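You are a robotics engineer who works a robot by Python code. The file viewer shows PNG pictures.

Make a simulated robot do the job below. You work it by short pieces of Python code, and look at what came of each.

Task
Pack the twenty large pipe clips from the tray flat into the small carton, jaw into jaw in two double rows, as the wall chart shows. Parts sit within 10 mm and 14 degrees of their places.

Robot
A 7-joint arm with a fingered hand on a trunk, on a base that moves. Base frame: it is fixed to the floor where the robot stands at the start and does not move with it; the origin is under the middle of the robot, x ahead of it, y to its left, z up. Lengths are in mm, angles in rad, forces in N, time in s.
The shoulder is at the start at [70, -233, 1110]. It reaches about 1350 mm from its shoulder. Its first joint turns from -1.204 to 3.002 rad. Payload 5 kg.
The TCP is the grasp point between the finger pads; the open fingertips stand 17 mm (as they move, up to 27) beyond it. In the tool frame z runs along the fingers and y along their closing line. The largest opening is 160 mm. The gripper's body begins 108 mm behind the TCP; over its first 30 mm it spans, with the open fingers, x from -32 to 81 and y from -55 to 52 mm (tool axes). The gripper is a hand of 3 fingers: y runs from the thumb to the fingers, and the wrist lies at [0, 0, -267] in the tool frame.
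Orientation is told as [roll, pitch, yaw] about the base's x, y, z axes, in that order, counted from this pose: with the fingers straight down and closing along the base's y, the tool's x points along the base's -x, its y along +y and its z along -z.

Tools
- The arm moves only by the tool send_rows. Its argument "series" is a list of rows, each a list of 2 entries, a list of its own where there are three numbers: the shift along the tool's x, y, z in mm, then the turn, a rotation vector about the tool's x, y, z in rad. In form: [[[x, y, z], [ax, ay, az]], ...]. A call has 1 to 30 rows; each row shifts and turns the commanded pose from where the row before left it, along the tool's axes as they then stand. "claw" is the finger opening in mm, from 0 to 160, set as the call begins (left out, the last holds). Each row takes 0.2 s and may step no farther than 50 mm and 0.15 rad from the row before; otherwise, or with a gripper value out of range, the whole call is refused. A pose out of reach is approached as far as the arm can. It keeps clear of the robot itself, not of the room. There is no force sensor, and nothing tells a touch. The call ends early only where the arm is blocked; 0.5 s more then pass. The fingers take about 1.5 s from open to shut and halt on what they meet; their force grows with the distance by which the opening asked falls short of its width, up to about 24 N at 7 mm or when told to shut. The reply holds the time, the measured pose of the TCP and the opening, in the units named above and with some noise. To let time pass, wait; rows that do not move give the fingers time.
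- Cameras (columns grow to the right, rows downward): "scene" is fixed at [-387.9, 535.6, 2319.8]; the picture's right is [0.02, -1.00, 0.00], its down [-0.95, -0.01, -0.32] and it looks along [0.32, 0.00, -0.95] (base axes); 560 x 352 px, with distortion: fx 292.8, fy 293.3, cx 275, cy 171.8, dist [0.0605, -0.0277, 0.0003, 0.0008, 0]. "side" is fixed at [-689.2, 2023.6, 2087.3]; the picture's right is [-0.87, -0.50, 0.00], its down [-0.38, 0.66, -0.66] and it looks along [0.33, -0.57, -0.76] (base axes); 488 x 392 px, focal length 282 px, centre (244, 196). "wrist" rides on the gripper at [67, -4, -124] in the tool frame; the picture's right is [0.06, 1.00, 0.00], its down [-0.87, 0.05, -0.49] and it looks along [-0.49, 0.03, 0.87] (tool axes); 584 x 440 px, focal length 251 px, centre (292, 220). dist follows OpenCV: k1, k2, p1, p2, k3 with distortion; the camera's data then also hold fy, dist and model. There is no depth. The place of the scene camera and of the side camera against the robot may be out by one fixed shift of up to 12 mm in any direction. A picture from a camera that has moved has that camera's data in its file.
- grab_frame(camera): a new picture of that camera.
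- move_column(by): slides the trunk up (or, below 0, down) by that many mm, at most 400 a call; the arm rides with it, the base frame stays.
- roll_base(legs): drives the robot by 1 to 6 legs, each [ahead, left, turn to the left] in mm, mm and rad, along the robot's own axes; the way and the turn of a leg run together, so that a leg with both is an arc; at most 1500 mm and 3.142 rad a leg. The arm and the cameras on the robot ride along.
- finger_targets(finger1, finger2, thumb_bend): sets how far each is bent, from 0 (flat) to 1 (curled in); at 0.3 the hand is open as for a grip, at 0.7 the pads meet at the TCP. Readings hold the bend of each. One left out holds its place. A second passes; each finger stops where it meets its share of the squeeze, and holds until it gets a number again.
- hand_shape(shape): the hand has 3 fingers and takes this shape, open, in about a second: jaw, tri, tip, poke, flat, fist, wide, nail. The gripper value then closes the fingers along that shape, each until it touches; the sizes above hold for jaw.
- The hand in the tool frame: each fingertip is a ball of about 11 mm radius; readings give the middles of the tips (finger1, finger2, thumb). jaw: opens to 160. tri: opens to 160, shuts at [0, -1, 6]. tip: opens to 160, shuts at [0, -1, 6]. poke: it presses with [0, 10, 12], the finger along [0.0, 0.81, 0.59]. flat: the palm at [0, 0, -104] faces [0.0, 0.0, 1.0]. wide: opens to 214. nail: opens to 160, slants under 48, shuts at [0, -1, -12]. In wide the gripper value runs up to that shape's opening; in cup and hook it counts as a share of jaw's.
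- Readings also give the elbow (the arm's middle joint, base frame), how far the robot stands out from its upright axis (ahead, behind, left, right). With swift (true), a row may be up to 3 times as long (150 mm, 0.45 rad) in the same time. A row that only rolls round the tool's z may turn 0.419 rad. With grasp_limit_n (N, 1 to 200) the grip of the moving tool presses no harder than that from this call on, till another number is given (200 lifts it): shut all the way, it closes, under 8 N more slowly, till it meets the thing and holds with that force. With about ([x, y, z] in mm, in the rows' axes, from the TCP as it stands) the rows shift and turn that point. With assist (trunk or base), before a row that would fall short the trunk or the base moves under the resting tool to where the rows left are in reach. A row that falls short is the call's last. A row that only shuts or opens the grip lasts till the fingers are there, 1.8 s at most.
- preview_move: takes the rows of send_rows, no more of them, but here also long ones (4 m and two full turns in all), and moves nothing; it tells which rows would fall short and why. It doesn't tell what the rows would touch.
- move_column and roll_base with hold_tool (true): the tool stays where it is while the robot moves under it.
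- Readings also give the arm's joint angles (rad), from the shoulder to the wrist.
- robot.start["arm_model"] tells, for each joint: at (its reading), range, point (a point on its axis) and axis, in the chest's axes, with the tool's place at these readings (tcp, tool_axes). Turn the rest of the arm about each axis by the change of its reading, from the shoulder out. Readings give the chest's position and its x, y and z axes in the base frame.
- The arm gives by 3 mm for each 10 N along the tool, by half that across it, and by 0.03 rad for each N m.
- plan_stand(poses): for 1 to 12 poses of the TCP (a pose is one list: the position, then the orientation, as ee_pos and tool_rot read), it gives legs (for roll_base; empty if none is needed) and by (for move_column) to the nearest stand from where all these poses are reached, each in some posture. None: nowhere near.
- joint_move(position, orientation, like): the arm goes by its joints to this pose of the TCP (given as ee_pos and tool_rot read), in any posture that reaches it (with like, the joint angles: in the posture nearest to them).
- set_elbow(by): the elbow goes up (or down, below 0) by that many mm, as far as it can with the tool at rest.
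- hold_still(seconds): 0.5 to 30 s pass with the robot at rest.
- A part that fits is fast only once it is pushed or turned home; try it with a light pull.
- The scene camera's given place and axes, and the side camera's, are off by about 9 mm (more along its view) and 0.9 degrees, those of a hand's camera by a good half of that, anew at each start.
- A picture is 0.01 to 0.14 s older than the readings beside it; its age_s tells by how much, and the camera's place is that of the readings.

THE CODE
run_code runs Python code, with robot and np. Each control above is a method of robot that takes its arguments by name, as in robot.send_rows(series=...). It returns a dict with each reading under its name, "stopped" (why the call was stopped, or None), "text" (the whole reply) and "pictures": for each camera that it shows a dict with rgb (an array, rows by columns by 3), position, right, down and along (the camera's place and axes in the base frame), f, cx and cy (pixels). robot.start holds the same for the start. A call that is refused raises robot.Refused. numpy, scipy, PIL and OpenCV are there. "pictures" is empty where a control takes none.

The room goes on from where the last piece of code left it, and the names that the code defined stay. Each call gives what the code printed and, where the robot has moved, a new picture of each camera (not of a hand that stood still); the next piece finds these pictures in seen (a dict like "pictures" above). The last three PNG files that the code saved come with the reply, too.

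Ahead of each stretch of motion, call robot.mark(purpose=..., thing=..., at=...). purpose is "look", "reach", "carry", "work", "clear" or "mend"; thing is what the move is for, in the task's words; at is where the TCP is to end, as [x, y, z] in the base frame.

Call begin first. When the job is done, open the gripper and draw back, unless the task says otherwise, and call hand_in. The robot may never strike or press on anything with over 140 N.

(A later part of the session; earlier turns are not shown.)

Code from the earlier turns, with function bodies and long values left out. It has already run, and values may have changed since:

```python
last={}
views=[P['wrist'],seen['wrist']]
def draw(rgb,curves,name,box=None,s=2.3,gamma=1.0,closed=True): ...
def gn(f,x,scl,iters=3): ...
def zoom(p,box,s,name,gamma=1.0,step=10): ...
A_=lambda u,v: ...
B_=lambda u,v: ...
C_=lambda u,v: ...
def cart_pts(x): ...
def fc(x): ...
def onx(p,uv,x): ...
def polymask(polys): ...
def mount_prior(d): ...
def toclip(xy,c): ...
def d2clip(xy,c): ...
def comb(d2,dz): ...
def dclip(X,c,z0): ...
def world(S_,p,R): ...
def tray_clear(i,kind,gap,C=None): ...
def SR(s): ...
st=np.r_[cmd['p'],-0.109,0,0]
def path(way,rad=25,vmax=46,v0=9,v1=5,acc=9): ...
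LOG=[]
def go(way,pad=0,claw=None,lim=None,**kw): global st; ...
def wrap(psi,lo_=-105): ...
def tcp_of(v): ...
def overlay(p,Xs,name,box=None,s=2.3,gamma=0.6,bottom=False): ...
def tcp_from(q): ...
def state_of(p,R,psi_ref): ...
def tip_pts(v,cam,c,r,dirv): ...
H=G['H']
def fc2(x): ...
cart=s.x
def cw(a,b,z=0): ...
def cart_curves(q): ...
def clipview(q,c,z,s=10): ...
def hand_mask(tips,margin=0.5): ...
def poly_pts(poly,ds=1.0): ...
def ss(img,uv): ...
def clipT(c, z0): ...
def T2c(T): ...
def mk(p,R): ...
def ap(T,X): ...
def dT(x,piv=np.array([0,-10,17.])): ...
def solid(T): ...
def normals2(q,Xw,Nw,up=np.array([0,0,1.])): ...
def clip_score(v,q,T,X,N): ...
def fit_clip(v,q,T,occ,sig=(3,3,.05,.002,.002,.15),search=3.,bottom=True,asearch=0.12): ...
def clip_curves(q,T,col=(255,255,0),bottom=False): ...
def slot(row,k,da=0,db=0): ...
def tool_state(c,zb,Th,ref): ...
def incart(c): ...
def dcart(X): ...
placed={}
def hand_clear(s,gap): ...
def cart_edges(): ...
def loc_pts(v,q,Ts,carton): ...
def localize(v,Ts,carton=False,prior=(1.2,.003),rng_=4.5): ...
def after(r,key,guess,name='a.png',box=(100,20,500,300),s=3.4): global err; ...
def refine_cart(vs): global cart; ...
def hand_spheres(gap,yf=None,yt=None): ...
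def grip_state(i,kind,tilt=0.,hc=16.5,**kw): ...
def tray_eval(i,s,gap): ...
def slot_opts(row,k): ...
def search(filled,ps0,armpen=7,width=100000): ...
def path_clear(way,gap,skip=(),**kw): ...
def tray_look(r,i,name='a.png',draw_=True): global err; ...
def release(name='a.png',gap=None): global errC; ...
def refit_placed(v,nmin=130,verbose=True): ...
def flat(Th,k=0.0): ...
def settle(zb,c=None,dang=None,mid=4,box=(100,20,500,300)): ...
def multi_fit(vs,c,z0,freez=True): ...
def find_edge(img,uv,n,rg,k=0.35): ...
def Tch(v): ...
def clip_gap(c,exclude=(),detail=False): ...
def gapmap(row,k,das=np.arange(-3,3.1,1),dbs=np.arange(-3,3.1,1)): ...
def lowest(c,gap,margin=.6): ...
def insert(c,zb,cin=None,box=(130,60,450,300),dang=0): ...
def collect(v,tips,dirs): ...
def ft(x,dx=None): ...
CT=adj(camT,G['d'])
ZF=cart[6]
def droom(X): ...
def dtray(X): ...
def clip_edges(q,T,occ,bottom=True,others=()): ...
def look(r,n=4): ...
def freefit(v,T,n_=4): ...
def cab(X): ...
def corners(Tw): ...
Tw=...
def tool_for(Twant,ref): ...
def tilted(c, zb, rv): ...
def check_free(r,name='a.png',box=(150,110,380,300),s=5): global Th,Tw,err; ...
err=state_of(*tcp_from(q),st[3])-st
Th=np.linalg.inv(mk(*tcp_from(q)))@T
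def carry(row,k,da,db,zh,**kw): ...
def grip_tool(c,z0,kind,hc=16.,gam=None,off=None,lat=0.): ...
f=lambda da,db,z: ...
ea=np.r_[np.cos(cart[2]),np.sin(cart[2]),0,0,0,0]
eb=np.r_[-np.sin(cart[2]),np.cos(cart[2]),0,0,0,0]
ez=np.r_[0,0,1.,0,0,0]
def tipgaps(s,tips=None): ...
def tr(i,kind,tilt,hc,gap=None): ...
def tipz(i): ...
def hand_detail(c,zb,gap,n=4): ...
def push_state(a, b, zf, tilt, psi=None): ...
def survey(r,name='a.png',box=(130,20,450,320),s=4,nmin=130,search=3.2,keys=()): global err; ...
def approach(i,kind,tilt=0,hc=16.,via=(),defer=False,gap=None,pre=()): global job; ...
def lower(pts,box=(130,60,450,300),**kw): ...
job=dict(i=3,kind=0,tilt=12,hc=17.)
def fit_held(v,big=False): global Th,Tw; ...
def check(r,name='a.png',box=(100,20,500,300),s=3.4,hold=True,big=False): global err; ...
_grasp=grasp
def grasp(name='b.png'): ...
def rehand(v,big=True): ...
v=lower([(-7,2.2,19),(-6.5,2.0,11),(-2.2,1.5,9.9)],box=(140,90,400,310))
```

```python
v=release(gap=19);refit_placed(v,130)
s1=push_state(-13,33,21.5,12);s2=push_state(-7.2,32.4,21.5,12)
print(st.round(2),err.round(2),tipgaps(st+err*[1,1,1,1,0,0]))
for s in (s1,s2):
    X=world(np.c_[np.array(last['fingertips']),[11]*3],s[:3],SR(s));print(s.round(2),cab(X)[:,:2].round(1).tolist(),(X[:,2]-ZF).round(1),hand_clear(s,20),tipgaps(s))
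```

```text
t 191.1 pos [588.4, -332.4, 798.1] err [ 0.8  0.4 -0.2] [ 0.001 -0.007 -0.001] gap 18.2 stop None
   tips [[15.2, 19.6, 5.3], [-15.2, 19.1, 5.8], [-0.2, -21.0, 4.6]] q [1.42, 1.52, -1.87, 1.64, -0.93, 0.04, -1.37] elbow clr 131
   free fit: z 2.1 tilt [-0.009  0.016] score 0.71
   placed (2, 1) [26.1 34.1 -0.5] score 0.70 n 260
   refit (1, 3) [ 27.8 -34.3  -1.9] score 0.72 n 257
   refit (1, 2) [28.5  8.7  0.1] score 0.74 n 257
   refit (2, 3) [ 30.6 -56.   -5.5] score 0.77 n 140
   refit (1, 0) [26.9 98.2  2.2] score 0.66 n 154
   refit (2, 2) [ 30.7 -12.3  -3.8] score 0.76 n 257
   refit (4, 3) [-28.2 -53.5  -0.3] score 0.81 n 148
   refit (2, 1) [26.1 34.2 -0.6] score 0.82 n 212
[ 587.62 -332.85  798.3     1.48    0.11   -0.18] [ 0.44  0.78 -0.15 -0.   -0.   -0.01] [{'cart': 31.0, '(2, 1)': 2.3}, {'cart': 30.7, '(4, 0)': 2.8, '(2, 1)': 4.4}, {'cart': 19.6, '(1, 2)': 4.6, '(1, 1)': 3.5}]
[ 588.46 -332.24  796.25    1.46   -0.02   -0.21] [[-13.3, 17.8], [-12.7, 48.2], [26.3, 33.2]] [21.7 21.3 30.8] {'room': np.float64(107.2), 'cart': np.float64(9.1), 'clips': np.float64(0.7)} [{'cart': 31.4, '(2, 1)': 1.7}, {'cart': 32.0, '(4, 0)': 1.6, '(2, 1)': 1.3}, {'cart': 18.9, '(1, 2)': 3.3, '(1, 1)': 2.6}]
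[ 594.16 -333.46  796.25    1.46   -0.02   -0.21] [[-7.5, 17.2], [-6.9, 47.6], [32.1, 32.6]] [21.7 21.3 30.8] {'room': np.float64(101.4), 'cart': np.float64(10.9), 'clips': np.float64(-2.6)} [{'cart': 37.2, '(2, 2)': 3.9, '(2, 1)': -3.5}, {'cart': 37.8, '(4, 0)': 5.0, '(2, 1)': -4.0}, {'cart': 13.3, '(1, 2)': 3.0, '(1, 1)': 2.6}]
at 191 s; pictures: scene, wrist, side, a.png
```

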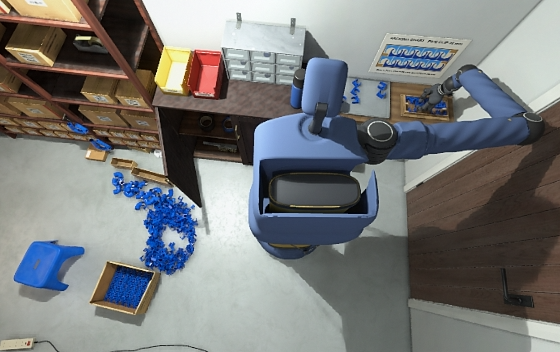

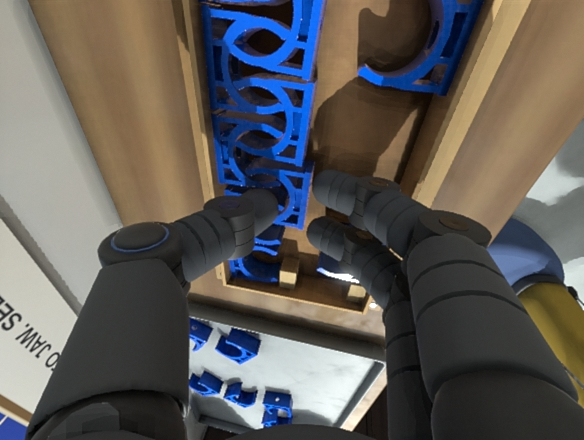

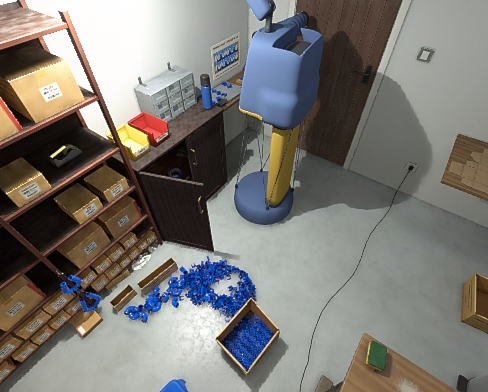

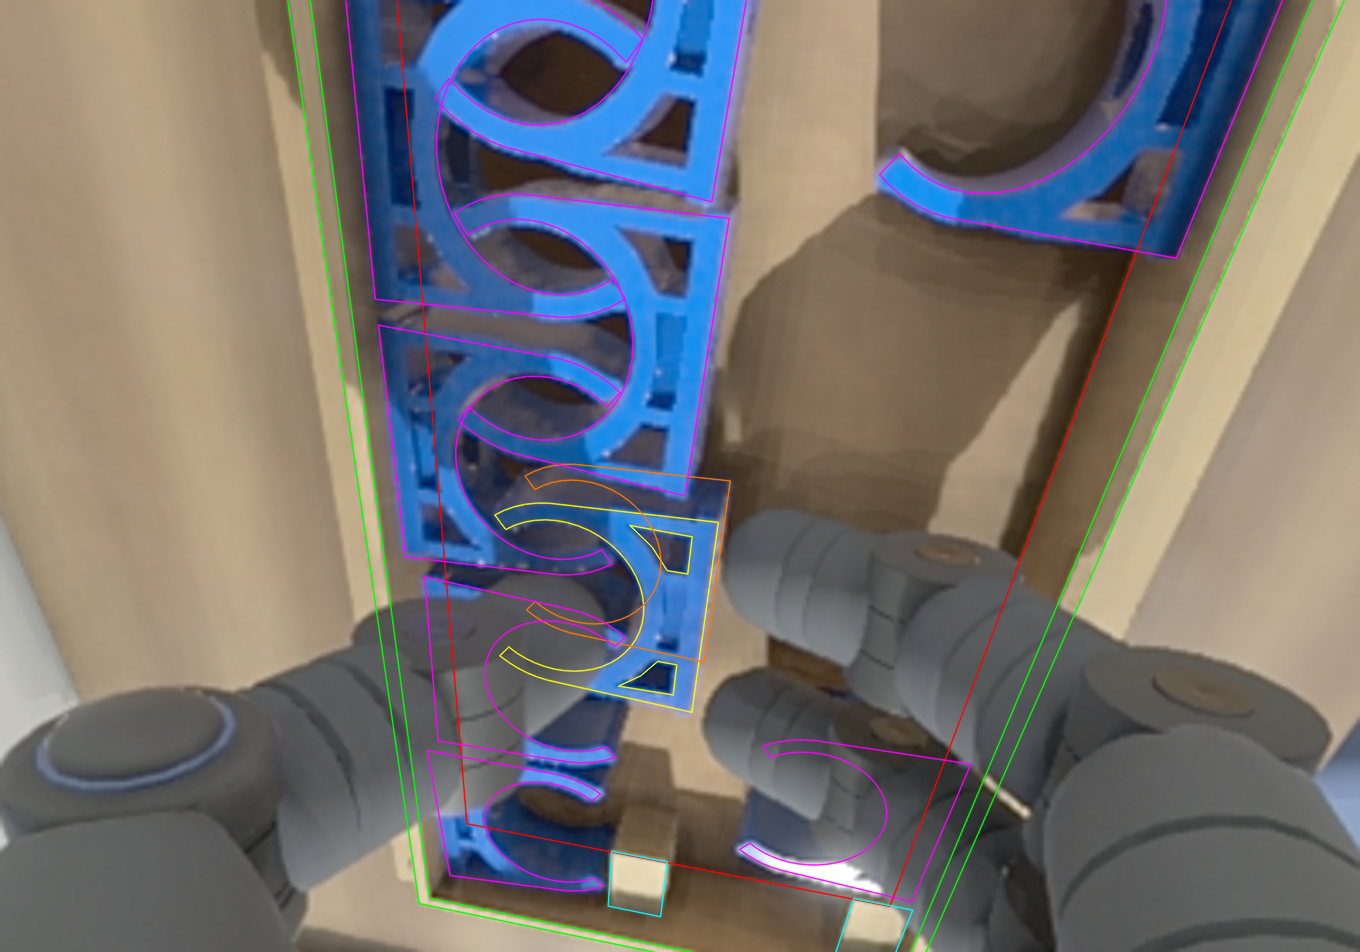

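```python
s1=push_state(-11.5,33.3,22.3,12);s2=push_state(-6.3,32.6,22.3,12);E=err*[1,1,1,1,0,0]
robot.mark(purpose='work',thing='pipe clip',at=s2[:3].tolist())
r=go([s1-E,s2-E],v0=4,v1=2,acc=3,rad=3)
placed[(2,1)]=slot(2,1,1,.5);placed[(1,1)]=slot(1,1,0,.5)
v=survey(r,keys=[(2,1),(1,1)])
```

```text
t 193.0 pos [596.0, -333.5, 795.0] err [ 1.4  0.6 -2.2] [0.003 0.    0.006] gap 18.9 stop None
   tips [[15.2, 19.6, 5.3], [-14.7, 19.5, 6.1], [-0.2, -21.0, 4.6]] q [1.41, 1.51, -1.86, 1.7, -0.92, -0.12, -1.31] elbow clr 132
   err [ 0.196  0.936 -0.795  0.006  0.005 -0.001] rms 0.33
    (2, 1) [30.5 32.7  0.5] score 0.60 n 249
    (1, 1) [26.5 53.6  3.2] score 0.46 n 127
   refit (1, 3) [ 27.8 -35.2  -0.8] score 0.70 n 257
   refit (1, 2) [28.3  9.4 -0.4] score 0.69 n 241
   refit (2, 3) [ 30.6 -56.1  -5.7] score 0.79 n 147
   refit (1, 0) [27.1 98.   2.3] score 0.72 n 209
   refit (2, 2) [ 30.7 -12.6  -4.3] score 0.77 n 257
   refit (4, 3) [-28.3 -53.3   0.3] score 0.81 n 159
   refit (2, 1) [30.5 32.7  0.4] score 0.78 n 201
at 193 s; pictures: scene, wrist, side, a.png
```

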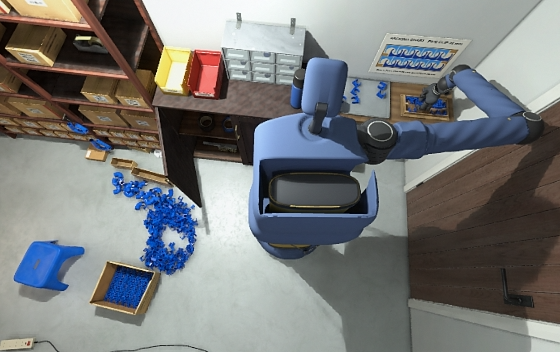

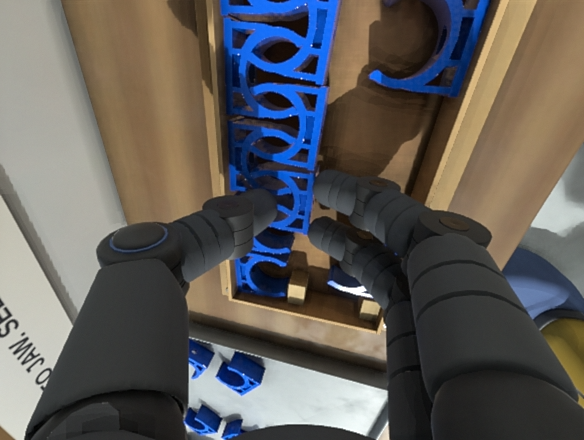

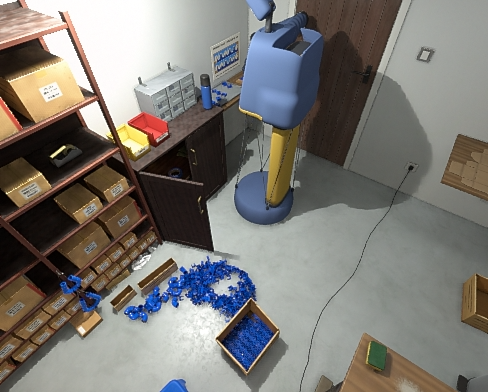

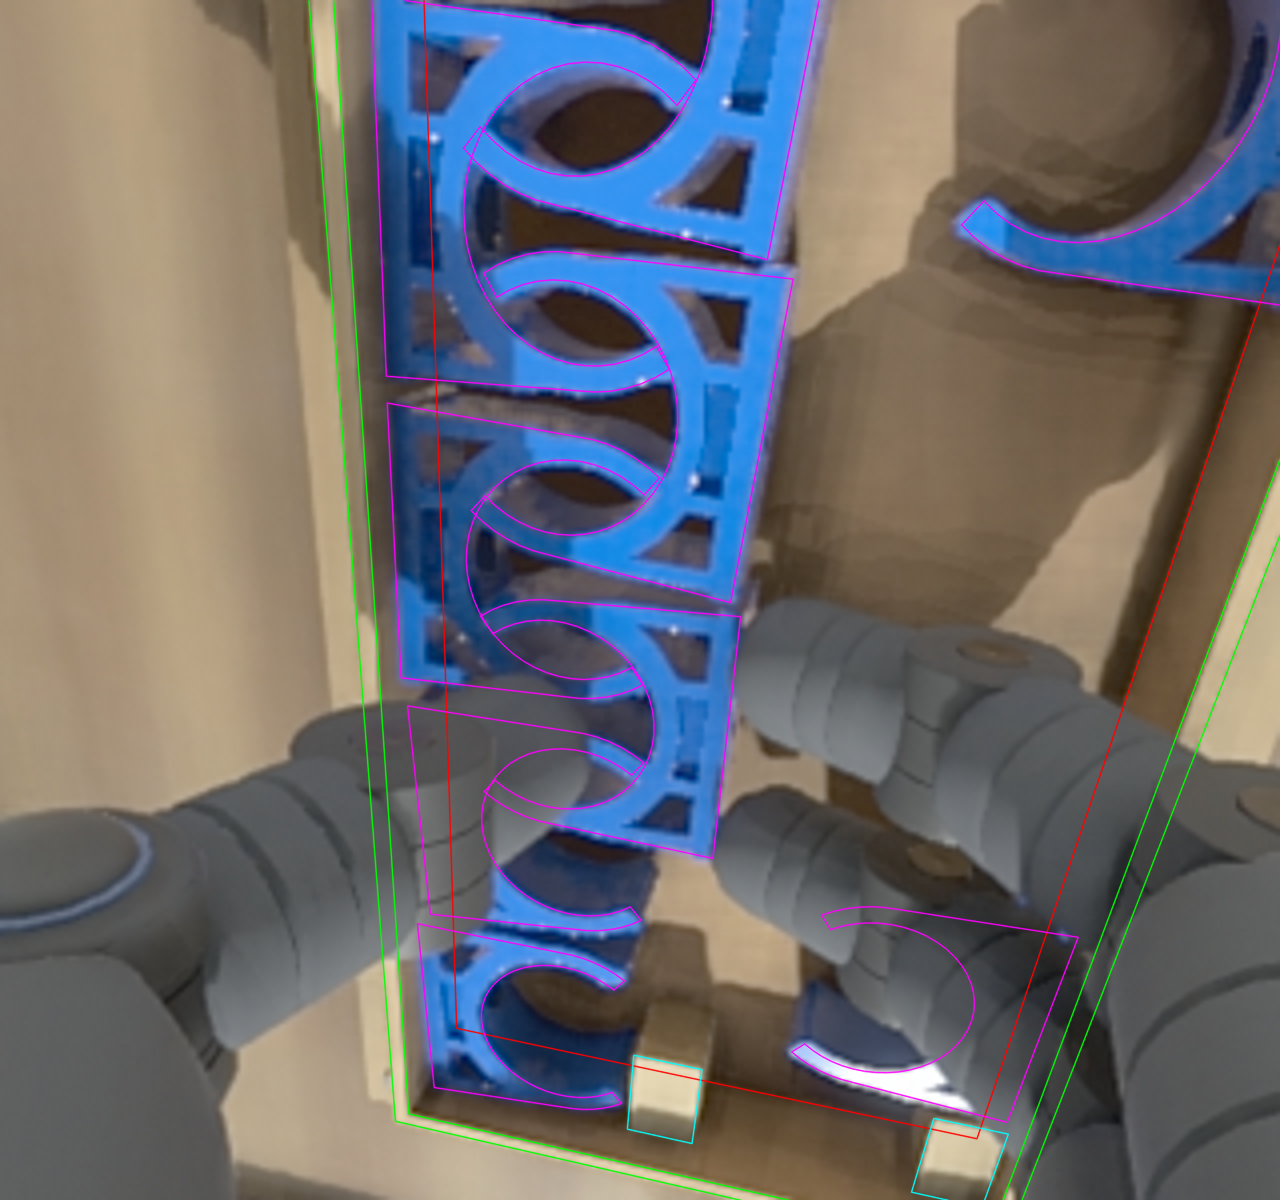

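```python
approach(9,0,0,17.5,pre=[st-ea*5+ez*10])
```

```text
path {'room': 57.2, 'cart': 15.7, 'clip': 22.6} 11 goal [ 659.05 -107.85  787.97    0.9     0.      0.  ]
t 195.7 pos [661.8, -107.0, 805.2] err [ 2.7  0.8 -2.3] [-0.002 -0.004  0.006] gap 18.9 stop None
   tips [[15.2, 19.6, 5.3], [-14.7, 19.5, 6.1], [-0.2, -21.0, 4.6]] q [1.51, 1.17, -1.9, 1.78, -1.2, -0.11, -0.3] elbow clr 208
   loc e [-0.257  0.117 -0.036 -0.001  0.001 -0.   ] rms 0.38 nw 243 err [ 1.596  0.54  -1.194  0.005 -0.003 -0.002] | clip 9 moved [ 0. -0.] 0.0 score 0.58 n 256
at 196 s; pictures: scene, wrist, side, a.png
```

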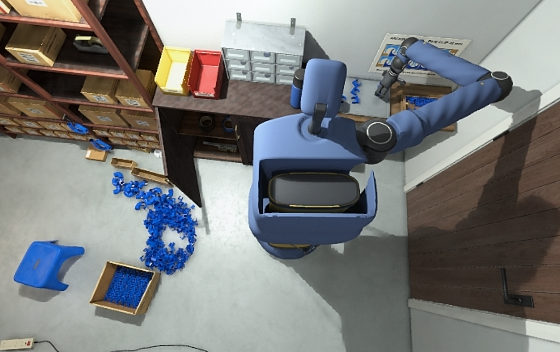

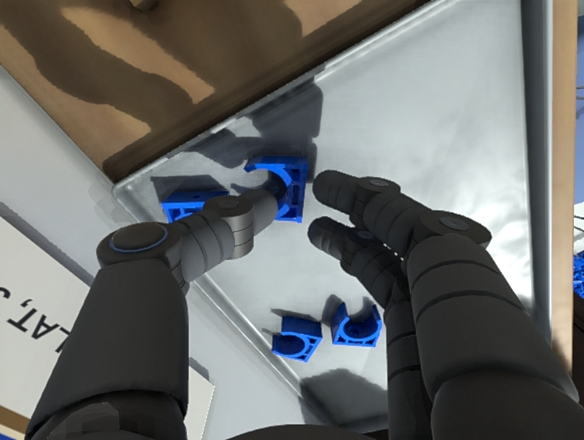

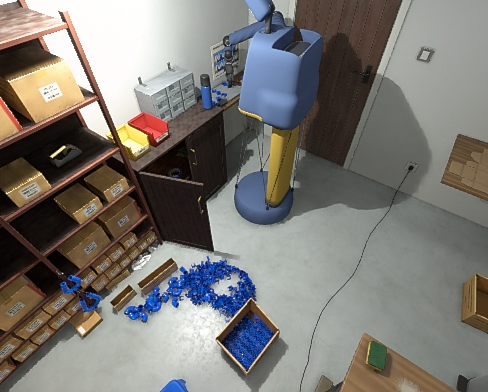

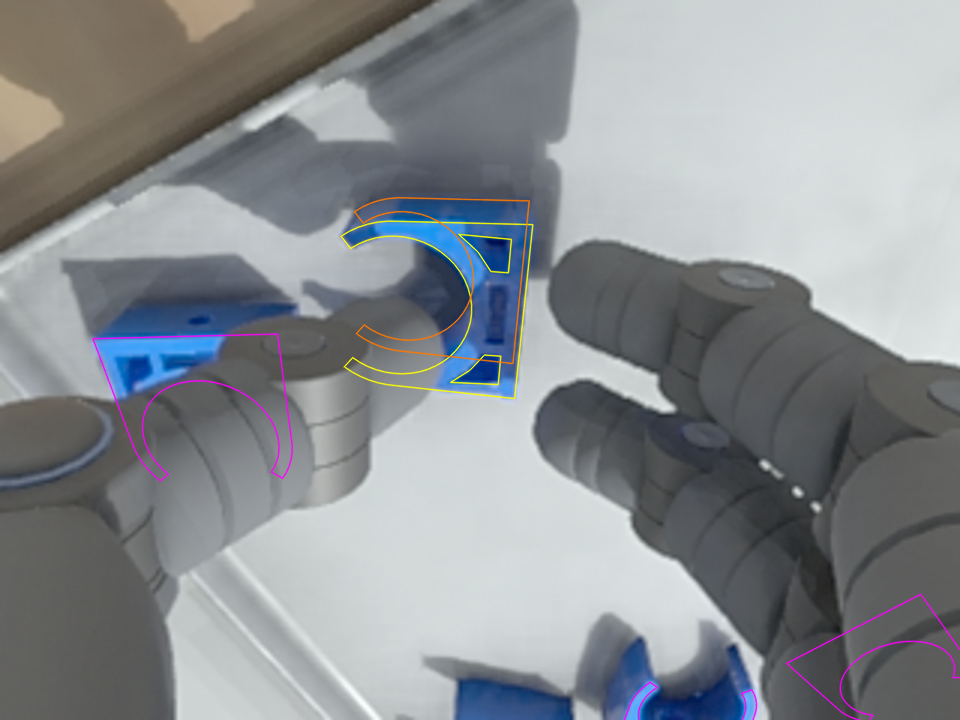

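```python
job['hc']=17.
grasp()
assert abs(Th[1,3]+20.5)<2.5 and abs(Th[0,3])<4
carry(2,0,-5,1,24.5);v=views[-1];rehand(v);refit_placed(v)
gapmap(2,0,np.arange(-10,2.1,2),np.arange(-4,4.1,1))
for da,db in((-6,1),(-2,1)):
    c=slot(2,0,da,db);print(da,db,lowest(c,8,.3),lowest(c,19,.3))
```

```text
clear [57.1, 24.4, {}]
t 196.6 pos [659.1, -109.4, 788.1] err [ 1.6 -1.  -0.6] [ 0.001 -0.001 -0.   ] gap 18.9 stop None
   tips [[15.2, 19.6, 5.3], [-14.7, 19.5, 6.1], [-0.2, -21.0, 4.6]] q [1.48, 1.16, -1.9, 1.77, -1.17, -0.12, -0.3] elbow clr 208
t 197.9 pos [658.9, -109.1, 787.7] err [ 1.4 -0.7 -1. ] [ 0.    -0.003  0.002] gap 8.5 stop None
   tips [[15.6, 15.7, 6.6], [-14.3, 14.7, 5.4], [0.3, -14.7, 4.3]] q [1.48, 1.16, -1.9, 1.77, -1.17, -0.12, -0.3] elbow clr 207
   in hand [ -0.6 -22.2  23.5] ang -88.7 tilt [-0.    -0.003] score 0.50 n 202 moved [-0.3 -1.5]
   hover gaps {'cart': 3.0, (1, 2): 28.7, (1, 0): 5.0, (4, 0): 12.0, (1, 1): 2.6, (2, 1): 3.1}
path {'room': 61.9, 'cart': 99.0, 'clip': 24.2} 10 hover [ 589.49 -290.26  813.39    1.48   -0.     -0.  ] {'room': np.float64(101.5), 'cart': np.float64(17.6), 'clips': np.float64(13.8)}
t 200.6 pos [589.6, -289.7, 811.4] err [ 0.1  0.6 -2. ] [-0.    -0.001  0.002] gap 8.1 stop None
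   tips [[15.6, 15.7, 6.6], [-14.3, 14.7, 5.4], [-0.8, -15.1, 4.8]] q [1.52, 1.4, -1.92, 1.67, -1.18, -0.05, -1.22] elbow clr 149
   loc e [-1.712  0.699  0.153  0.002  0.     0.001] rms 0.34 nw 402 err [ 0.01   0.198  0.103  0.001  0.001 -0.   ]
   held [23.2 75.3 -0.6] z 24.9 in hand [  0.2 -21.9  23.3] top x -0.5 ang -88.1 tilt [-0.019 -0.008] score 0.64 n 203
   held [23.2 75.3 -0.5] z 24.9 in hand [  0.3 -21.9  23.3] top x -0.4 ang -88.3 tilt [-0.024 -0.011] score 0.64 n 202
   refit (1, 2) [28.3  9.2 -0.2] score 0.74 n 257
   refit (1, 1) [26.4 53.9  1.1] score 0.65 n 257
   refit (2, 2) [ 30.8 -12.9  -5.7] score 0.73 n 163
   refit (2, 1) [30.6 33.1  0.9] score 0.77 n 257
      db [-4. -3. -2. -1.  0.  1.  2.  3.  4.]
da -10.0  [-2.  -1.   0.3  1.3  2.3  3.2  2.2  1.2  0.3]
da -8.0  [-2.  -1.   0.2  1.2  2.2  3.1  2.1  1.1  0.2]
da -6.0  [-2.1 -1.1 -0.2  1.   2.   3.   2.   1.1  0.1]
da -4.0  [-2.2 -1.2 -0.2  1.   2.   2.6  1.7  1.  -0. ]
da -2.0  [-2.2 -1.3 -0.3  1.   1.6  1.1  0.6 -0.3 -1.1]
da  0.0  [-2.3 -1.5 -0.6 -0.2 -0.3 -0.8 -1.2 -1.8 -2.4]
da  2.0  [-3.4 -2.8 -2.3 -1.9 -2.  -2.5 -3.  -3.5 -4. ]
-6 1 11.550000000000002 11.800000000000002
-2 1 11.550000000000002 11.800000000000002
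at 201 s; pictures: scene, wrist, side, b.png, a.png
```

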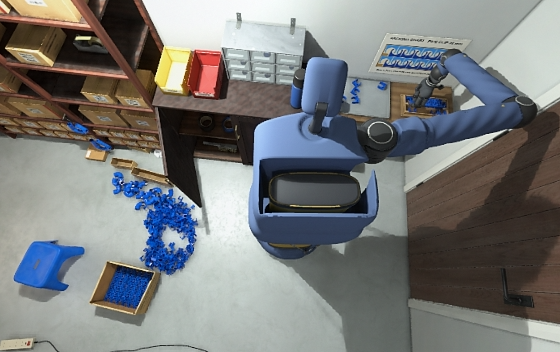

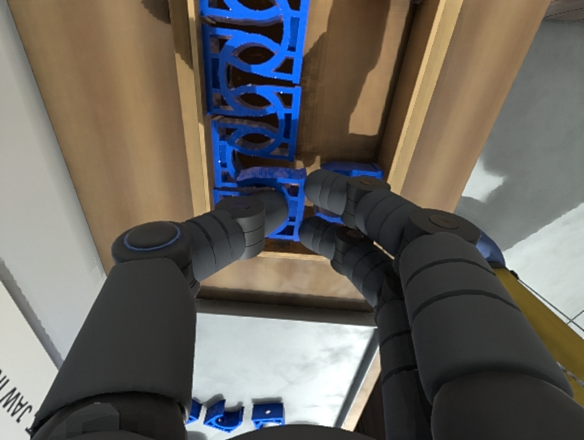

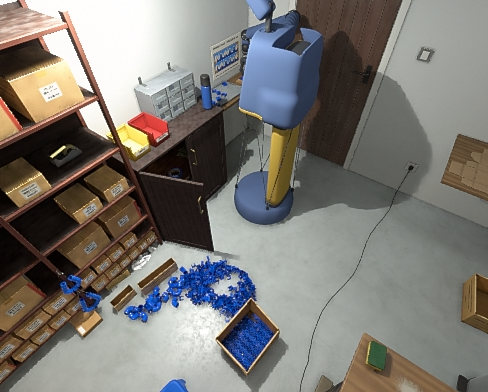

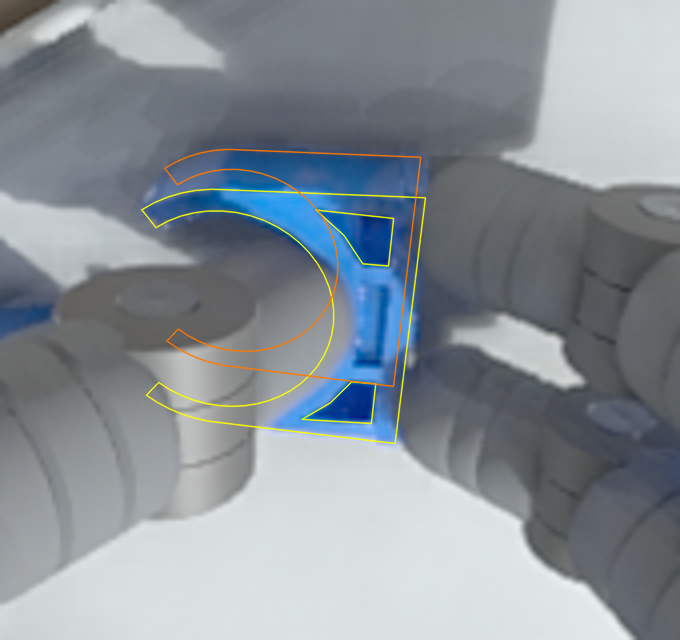

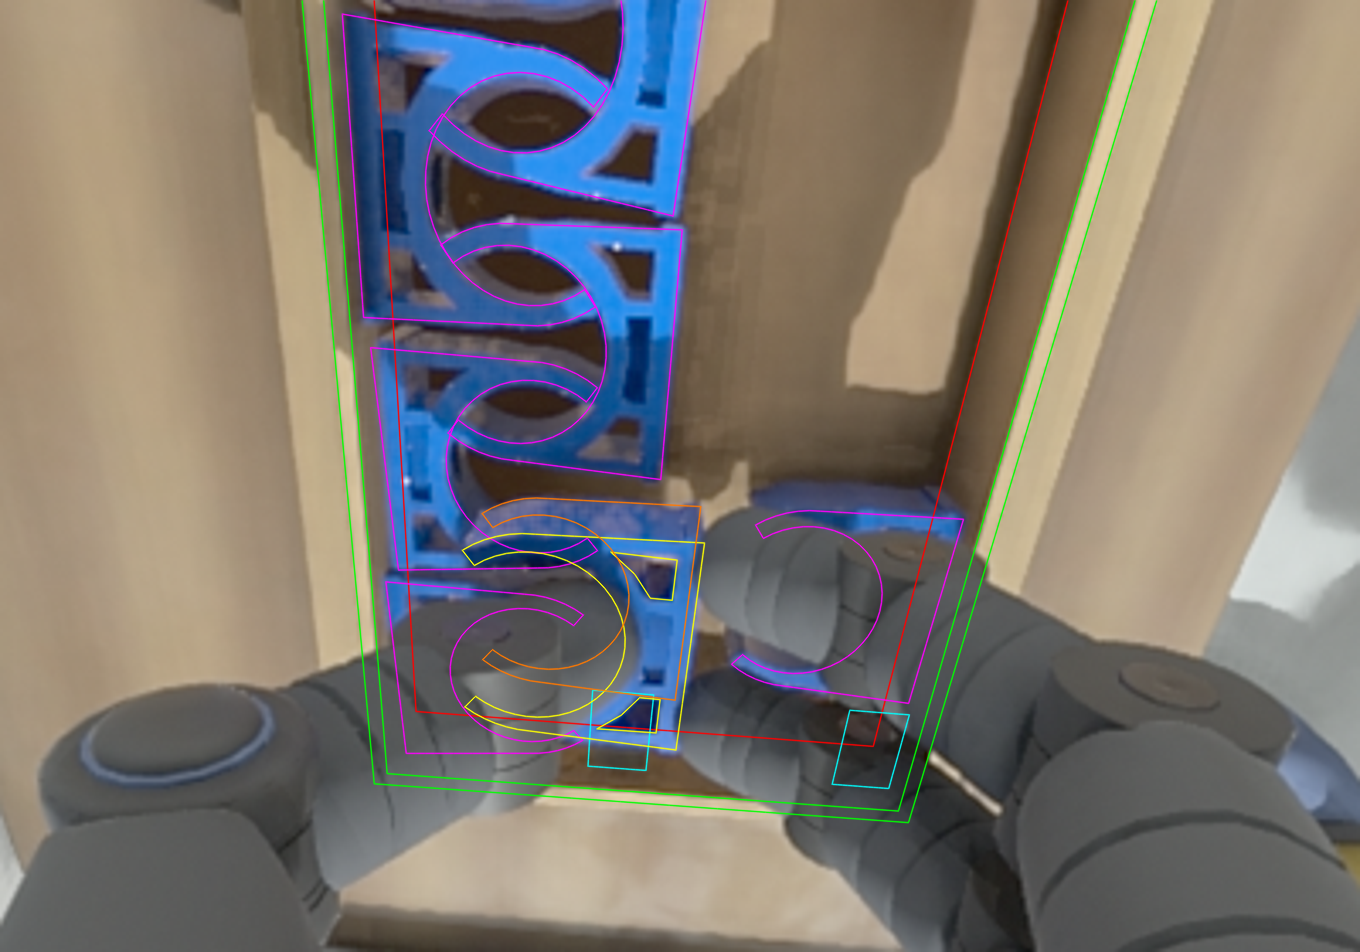

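```python
v=lower([(-5.5,.8,19),(-5,.8,13.2),(-1,.2,12.0)],box=(140,90,400,310))
```

```text
t 201.8 pos [595.3, -291.7, 799.6] err [ 1.3 -0.8 -0.8] [ 0.001 -0.006  0.003] gap 8.1 stop None
   tips [[15.6, 15.7, 6.6], [-14.3, 14.7, 5.4], [0.3, -14.3, 4.9]] q [1.5, 1.39, -1.92, 1.65, -1.14, -0.04, -1.24] elbow clr 149
   loc e [-0.227  0.993  0.266  0.001  0.    -0.001] rms 0.34 nw 399 err [-0.756  0.046  0.785  0.001  0.002 -0.007]
   held [27.  75.6 -0. ] z 12.8 in hand [ -0.1 -21.7  23.3] top x -0.6 ang -88.3 tilt [-0.014 -0.004] score 0.58 n 198
   gaps {'cart': 3.8, (1, 2): 27.7, (1, 0): 2.2, (4, 0): 15.0, (1, 1): 1.5, (2, 1): 2.0}
at 202 s; pictures: scene, wrist, side, a.png
```

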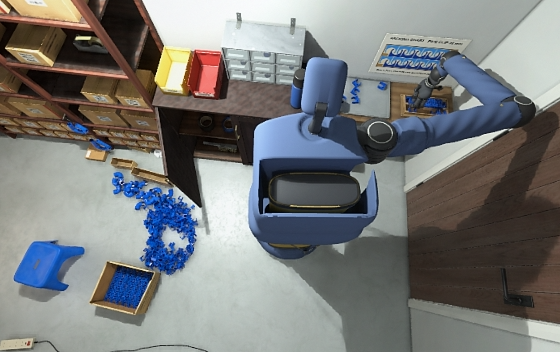

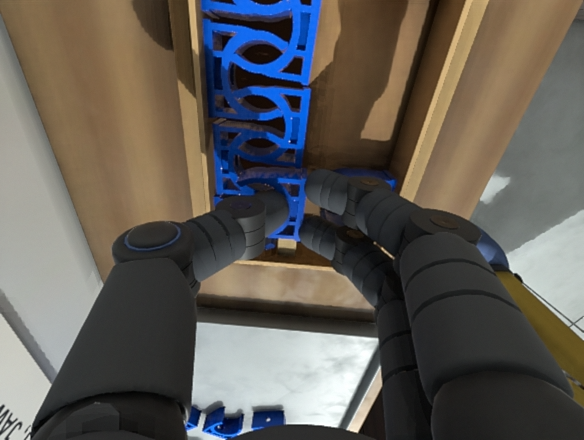

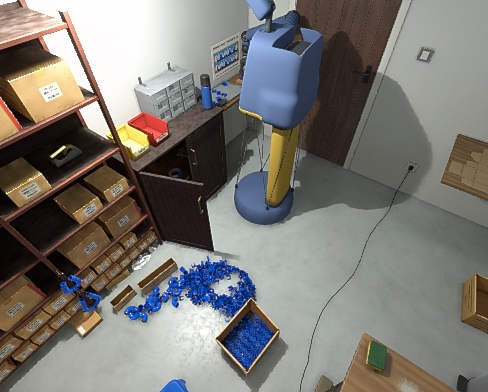

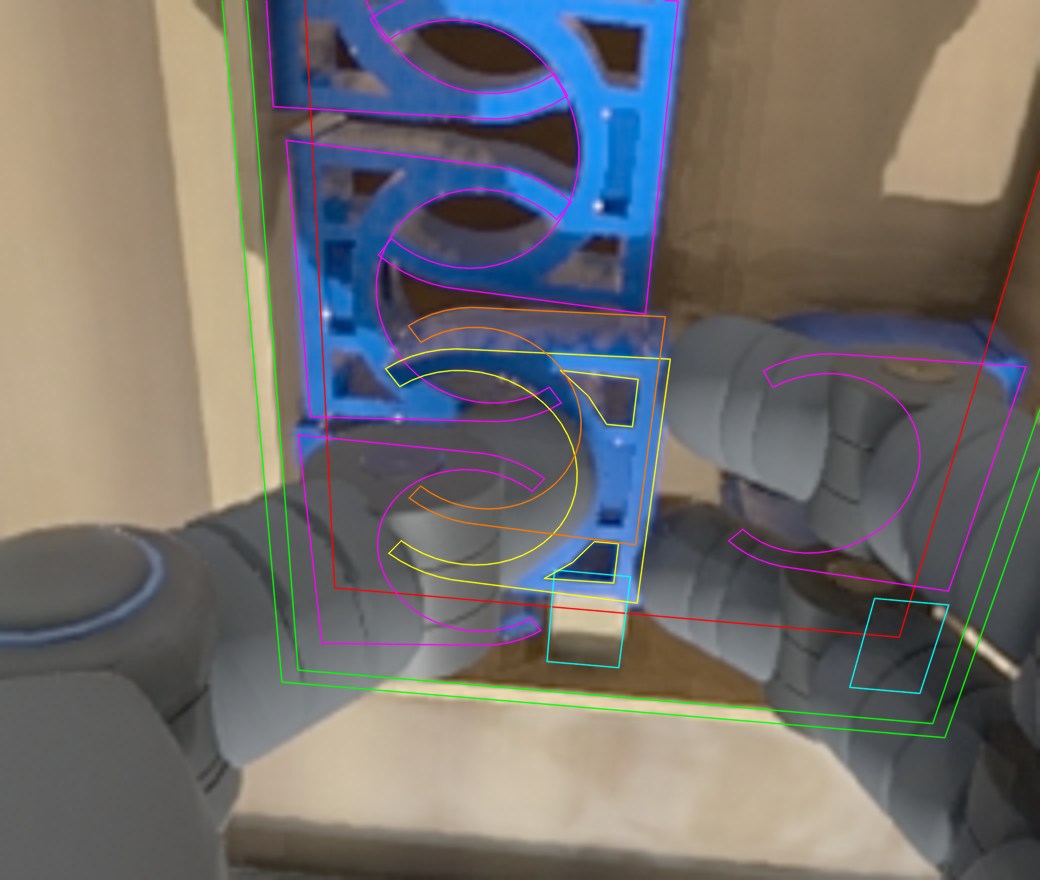

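```python
v=release(gap=19);refit_placed(v,130)
print(st.round(2),err.round(2),tipgaps(st+err*[1,1,1,1,0,0]))
for a,b,z in((-12,61,27),(-11.5,61,22.3),(-6.3,61,22.3),(-6.3,75.5,24)):
    s=push_state(a,b,z,12)
    X=world(np.c_[np.array(last['fingertips']),[11]*3],s[:3],SR(s));print(cab(X)[:,:2].round(1).tolist(),(X[:,2]-ZF).round(1),hand_clear(s,20),tipgaps(s))
```

```text
t 203.0 pos [595.4, -291.5, 799.4] err [ 1.4 -0.6 -1. ] [ 0.001 -0.006  0.003] gap 17.4 stop None
   tips [[15.3, 20.9, 6.6], [-15.3, 18.6, 6.2], [0.3, -19.8, 4.3]] q [1.5, 1.39, -1.92, 1.65, -1.14, -0.04, -1.24] elbow clr 149
   free fit: z 0.7 tilt [0.028 0.02 ] score 0.74
   placed (2, 0) [24.2 75.6  0.6] score 0.72 n 261
   refit (1, 2) [28.3  9.1  0.3] score 0.75 n 257
   refit (1, 1) [26.6 53.7  1.2] score 0.75 n 229
   refit (2, 2) [ 30.6 -11.9  -2.3] score 0.77 n 153
   refit (2, 1) [29.8 32.  -0.2] score 0.73 n 257
   refit (2, 0) [24.2 75.7  0.2] score 0.84 n 212
[ 593.97 -290.93  800.4     1.49    0.01   -0.  ] [-0.59  0.23  0.62  0.    0.   -0.01] [{'cart': 29.6, '(4, 0)': 0.6, '(2, 0)': 5.8}, {'cart': 10.4, '(4, 0)': 1.3, '(2, 0)': 5.2}, {'cart': 20.0, '(1, 0)': 3.5, '(1, 1)': 3.2}]
[[-13.1, 45.7], [-10.9, 76.3], [26.2, 60.7]] [26.6 27.4 37.3] {'room': np.float64(106.0), 'cart': np.float64(13.4), 'clips': np.float64(3.2)} [{'cart': 31.6, '(4, 0)': 5.8, '(2, 0)': 5.5}, {'cart': 17.1, '(4, 0)': 5.9, '(2, 0)': 1.7}, {'cart': 20.8}]
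[[-12.6, 45.7], [-10.4, 76.3], [26.7, 60.7]] [21.9 22.7 32.6] {'room': np.float64(105.5), 'cart': np.float64(11.4), 'clips': np.float64(0.2)} [{'cart': 32.1, '(4, 0)': 4.0, '(2, 1)': 4.9, '(2, 0)': 3.1}, {'cart': 15.5, '(4, 0)': 3.9, '(2, 0)': -1.9}, {'cart': 18.8, '(2, 0)': 4.1}]
[[-7.4, 45.7], [-5.2, 76.3], [31.9, 60.7]] [21.9 22.7 32.6] {'room': np.float64(100.3), 'cart': np.float64(10.2), 'clips': np.float64(-4.1)} [{'cart': 37.3, '(2, 1)': -0.0, '(2, 0)': 0.2}, {'cart': 13.9, '(2, 0)': -5.3}, {'cart': 13.8, '(1, 1)': 5.7, '(2, 0)': 4.1}]
[[-7.4, 60.2], [-5.2, 90.8], [31.9, 75.2]] [23.6 24.4 34.3] {'room': np.float64(100.4), 'cart': np.float64(3.2), 'clips': np.float64(-2.9)} [{'cart': 29.9, '(4, 0)': -0.5, '(2, 1)': 2.9, '(2, 0)': -3.5}, {'cart': 1.9, '(4, 0)': 1.4, '(2, 0)': -3.7}, {'cart': 14.4, '(1, 1)': 5.9}]
at 203 s; pictures: scene, wrist, side, a.png
```

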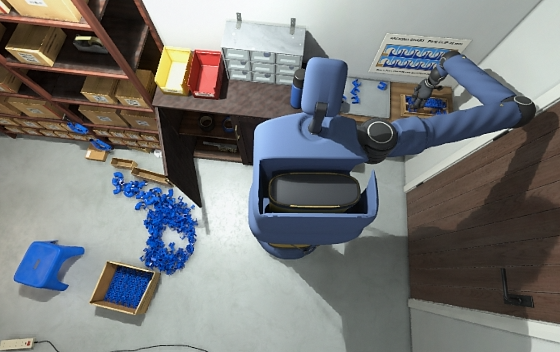

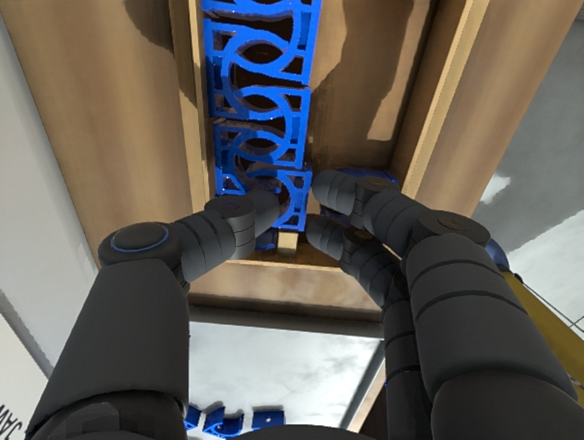

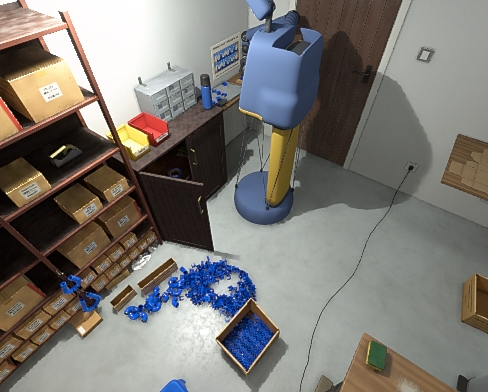

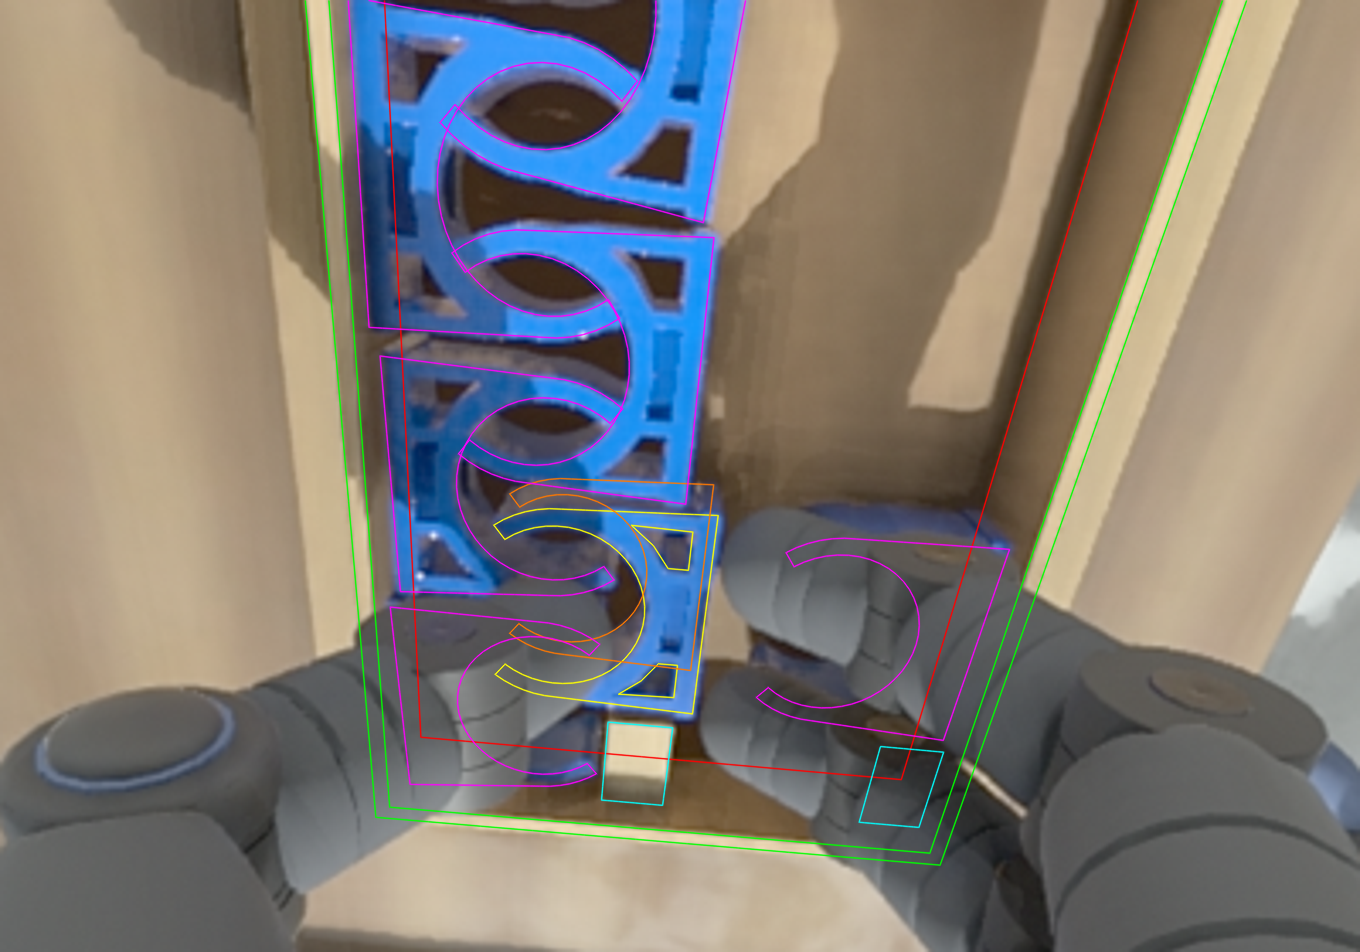

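```python
TIPS=np.array([[15,19.7,6.2],[-15,19.7,6.2],[0,-20.5,4.6]])
def push_state(a,b,zf,tilt,psi=None):
    m=TIPS[:2].mean(0);s=np.r_[0,0,0,cart[2]+np.pi/2 if psi is None else psi,-eb[:2]*np.radians(tilt)]
    s[:3]=np.r_[cw(a,b)[:2],ZF+zf]-SR(s)@m;return s
way=[push_state(-14.3,63,30,8),push_state(-13.8,60.5,22.6,12),push_state(-6.3,60.5,22.3,12)];E=err*[.3,.3,0,1,0,0]
for s in path([st+err*[1,1,1,1,0,0]]+way,v0=2,v1=2,acc=1,rad=3,vmax=3): print(hand_clear(s,18),tipgaps(s,TIPS))
```

```text
{'room': np.float64(94.7), 'cart': np.float64(12.1), 'clips': np.float64(1.3)} [{'cart': 30.8, '(4, 0)': 1.2, '(2, 0)': 5.3}, {'cart': 11.6, '(4, 0)': 1.2, '(2, 0)': 5.9}, {'cart': 19.6, '(1, 0)': 3.6, '(1, 1)': 3.2}]
{'room': np.float64(95.3), 'cart': np.float64(12.5), 'clips': np.float64(1.5)} [{'cart': 30.8, '(4, 0)': 1.3, '(2, 0)': 5.3}, {'cart': 11.9, '(4, 0)': 1.3, '(2, 0)': 5.9}, {'cart': 19.7, '(1, 0)': 4.2, '(1, 1)': 3.5}]
{'room': np.float64(95.9), 'cart': np.float64(12.8), 'clips': np.float64(1.6)} [{'cart': 30.8, '(4, 0)': 1.5, '(2, 0)': 5.4}, {'cart': 12.3, '(4, 0)': 1.4, '(2, 0)': 5.9}, {'cart': 19.8, '(1, 0)': 4.8, '(1, 1)': 3.8}]
{'room': np.float64(96.5), 'cart': np.float64(13.2), 'clips': np.float64(1.7)} [{'cart': 30.8, '(4, 0)': 1.7, '(2, 0)': 5.5}, {'cart': 12.7, '(4, 0)': 1.6, '(2, 0)': 5.9}, {'cart': 19.9, '(1, 0)': 5.5, '(1, 1)': 4.2}]
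{'room': np.float64(97.1), 'cart': np.float64(13.6), 'clips': np.float64(1.9)} [{'cart': 30.7, '(4, 0)': 2.0, '(2, 0)': 5.5}, {'cart': 13.1, '(4, 0)': 1.8, '(2, 0)': 5.9}, {'cart': 20.1, '(1, 1)': 4.6}]
{'room': np.float64(97.7), 'cart': np.float64(14.1), 'clips': np.float64(2.1)} [{'cart': 30.7, '(4, 0)': 2.3, '(2, 0)': 5.6}, {'cart': 13.6, '(4, 0)': 2.0, '(2, 0)': 5.9}, {'cart': 20.2, '(1, 1)': 5.0}]
{'room': np.float64(98.3), 'cart': np.float64(14.5), 'clips': np.float64(2.3)} [{'cart': 30.7, '(4, 0)': 2.6, '(2, 0)': 5.6}, {'cart': 14.0, '(4, 0)': 2.2, '(2, 0)': 5.9}, {'cart': 20.3, '(1, 1)': 5.4}]
{'room': np.float64(98.9), 'cart': np.float64(15.0), 'clips': np.float64(2.6)} [{'cart': 30.7, '(4, 0)': 3.0, '(2, 0)': 5.7}, {'cart': 14.5, '(4, 0)': 2.5, '(2, 0)': 5.9}, {'cart': 20.5, '(1, 1)': 5.8}]
{'room': np.float64(99.5), 'cart': np.float64(15.4), 'clips': np.float64(2.9)} [{'cart': 30.7, '(4, 0)': 3.3, '(2, 0)': 5.8}, {'cart': 15.0, '(4, 0)': 2.8, '(2, 0)': 5.9}, {'cart': 20.6}]
{'room': np.float64(100.1), 'cart': np.float64(15.9), 'clips': np.float64(3.3)} [{'cart': 30.7, '(4, 0)': 3.7, '(2, 0)': 6.0}, {'cart': 15.5, '(4, 0)': 3.2, '(2, 0)': 5.9}, {'cart': 20.8}]
{'room': np.float64(100.7), 'cart': np.float64(16.4), 'clips': np.float64(3.7)} [{'cart': 30.7, '(4, 0)': 4.1}, {'cart': 16.0, '(4, 0)': 3.6, '(2, 0)': 5.9}, {'cart': 20.9}]
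{'room': np.float64(101.3), 'cart': np.float64(16.3), 'clips': np.float64(4.1)} [{'cart': 30.7, '(4, 0)': 4.5}, {'cart': 16.5, '(4, 0)': 4.0, '(2, 0)': 5.9}, {'cart': 21.1}]
{'room': np.float64(102.0), 'cart': np.float64(16.2), 'clips': np.float64(4.5)} [{'cart': 30.7, '(4, 0)': 4.9}, {'cart': 17.0, '(4, 0)': 4.4, '(2, 0)': 5.9}, {'cart': 21.2}]
{'room': np.float64(102.6), 'cart': np.float64(16.0), 'clips': np.float64(5.0)} [{'cart': 30.6, '(4, 0)': 5.3}, {'cart': 17.5, '(4, 0)': 4.9, '(2, 0)': 5.8}, {'cart': 21.4}]
{'room': np.float64(103.2), 'cart': np.float64(15.7), 'clips': np.float64(5.3)} [{'cart': 30.6, '(4, 0)': 5.6}, {'cart': 17.9, '(4, 0)': 5.2, '(2, 0)': 5.7}, {'cart': 21.5}]
{'room': np.float64(103.9), 'cart': np.float64(15.1), 'clips': np.float64(5.2)} [{'cart': 30.6, '(4, 0)': 5.5}, {'cart': 18.0, '(4, 0)': 5.0, '(2, 0)': 5.2}, {'cart': 21.4}]
{'room': np.float64(104.5), 'cart': np.float64(14.4), 'clips': np.float64(4.9)} [{'cart': 30.6, '(4, 0)': 5.2}, {'cart': 17.9, '(4, 0)': 4.7, '(2, 0)': 4.6}, {'cart': 21.3}]
{'room': np.float64(105.1), 'cart': np.float64(13.6), 'clips': np.float64(4.4)} [{'cart': 30.6, '(4, 0)': 4.8, '(2, 0)': 5.9}, {'cart': 17.8, '(4, 0)': 4.3, '(2, 0)': 3.9}, {'cart': 21.1}]
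{'room': np.float64(105.8), 'cart': np.float64(12.8), 'clips': np.float64(3.7)} [{'cart': 30.6, '(4, 0)': 4.5, '(2, 0)': 5.5}, {'cart': 17.7, '(4, 0)': 4.0, '(2, 0)': 3.2}, {'cart': 20.9}]
{'room': np.float64(106.4), 'cart': np.float64(12.1), 'clips': np.float64(3.1)} [{'cart': 30.7, '(4, 0)': 4.2, '(2, 0)': 5.1}, {'cart': 17.6, '(4, 0)': 3.7, '(2, 0)': 2.6}, {'cart': 20.8, '(2, 0)': 5.9}]
{'room': np.float64(107.0), 'cart': np.float64(11.4), 'clips': np.float64(2.5)} [{'cart': 30.8, '(4, 0)': 4.1, '(2, 0)': 4.8}, {'cart': 17.6, '(4, 0)': 3.5, '(2, 0)': 1.9}, {'cart': 20.6, '(2, 0)': 5.3}]
{'room': np.float64(107.2), 'cart': np.float64(11.1), 'clips': np.float64(1.6)} [{'cart': 31.3, '(4, 0)': 4.1, '(2, 0)': 4.2}, {'cart': 17.4, '(4, 0)': 3.5, '(2, 0)': 1.0}, {'cart': 20.0, '(2, 0)': 4.6}]
{'room': np.float64(105.9), 'cart': np.float64(12.2), 'clips': np.float64(-0.5)} [{'cart': 33.2, '(4, 0)': 4.8, '(2, 1)': 4.0, '(2, 0)': 2.8}, {'cart': 16.6, '(4, 0)': 4.0, '(2, 0)': -1.1}, {'cart': 18.1, '(2, 0)': 4.0}]
{'room': np.float64(103.1), 'cart': np.float64(13.3), 'clips': np.float64(-3.1)} [{'cart': 36.1, '(2, 1)': 1.3, '(2, 0)': 1.1}, {'cart': 15.5, '(4, 0)': 5.4, '(2, 0)': -3.6}, {'cart': 15.3, '(1, 1)': 5.9, '(2, 0)': 3.8}]
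{'room': np.float64(100.8), 'cart': np.float64(11.0), 'clips': np.float64(-4.8)} [{'cart': 38.4, '(2, 1)': -0.8, '(2, 0)': 0.2}, {'cart': 14.8, '(2, 0)': -5.2}, {'cart': 13.0, '(1, 1)': 5.2, '(2, 0)': 3.8}]
at 203 s; pictures: none, as the robot has not moved
```

```python
robot.mark(purpose='work',thing='pipe clip',at=way[-1][:3].tolist())
r=go([s-E for s in way],v0=4,v1=2,acc=3,rad=3)
placed[(2,0)]=slot(2,0,1,0)
v=survey(r,keys=[(2,0),(1,1),(1,0)],search=2.4)
```

```text
t 205.2 pos [600.9, -305.8, 797.8] err [ 2.4 -0.1  0. ] [ 0.007 -0.001  0.005] gap 18.3 stop None
   tips [[15.3, 20.9, 6.6], [-15.3, 19.8, 6.7], [-0.3, -21.2, 5.3]] q [1.46, 1.49, -1.91, 1.74, -0.92, -0.15, -1.26] elbow clr 132
   err [ 0.106  0.317 -0.047  0.003  0.009 -0.001] rms 0.34
    (2, 0) [31.2 75.  -1. ] score 0.64 n 257
    (1, 1) [27.2 53.5 -0.1] score 0.38 n 234
    (1, 0) [26.4 97.5  3.2] score 0.48 n 166
   refit (1, 2) [28.3  9.1  0. ] score 0.74 n 257
   refit (1, 1) [27.4 54.4 -1.8] score 0.67 n 160
   refit (2, 2) [ 30.6 -13.1  -4.1] score 0.72 n 257
   refit (2, 1) [30.5 32.1 -1. ] score 0.76 n 249
   refit (2, 0) [31.2 74.9 -1.1] score 0.77 n 203
at 205 s; pictures: scene, wrist, side, a.png
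```

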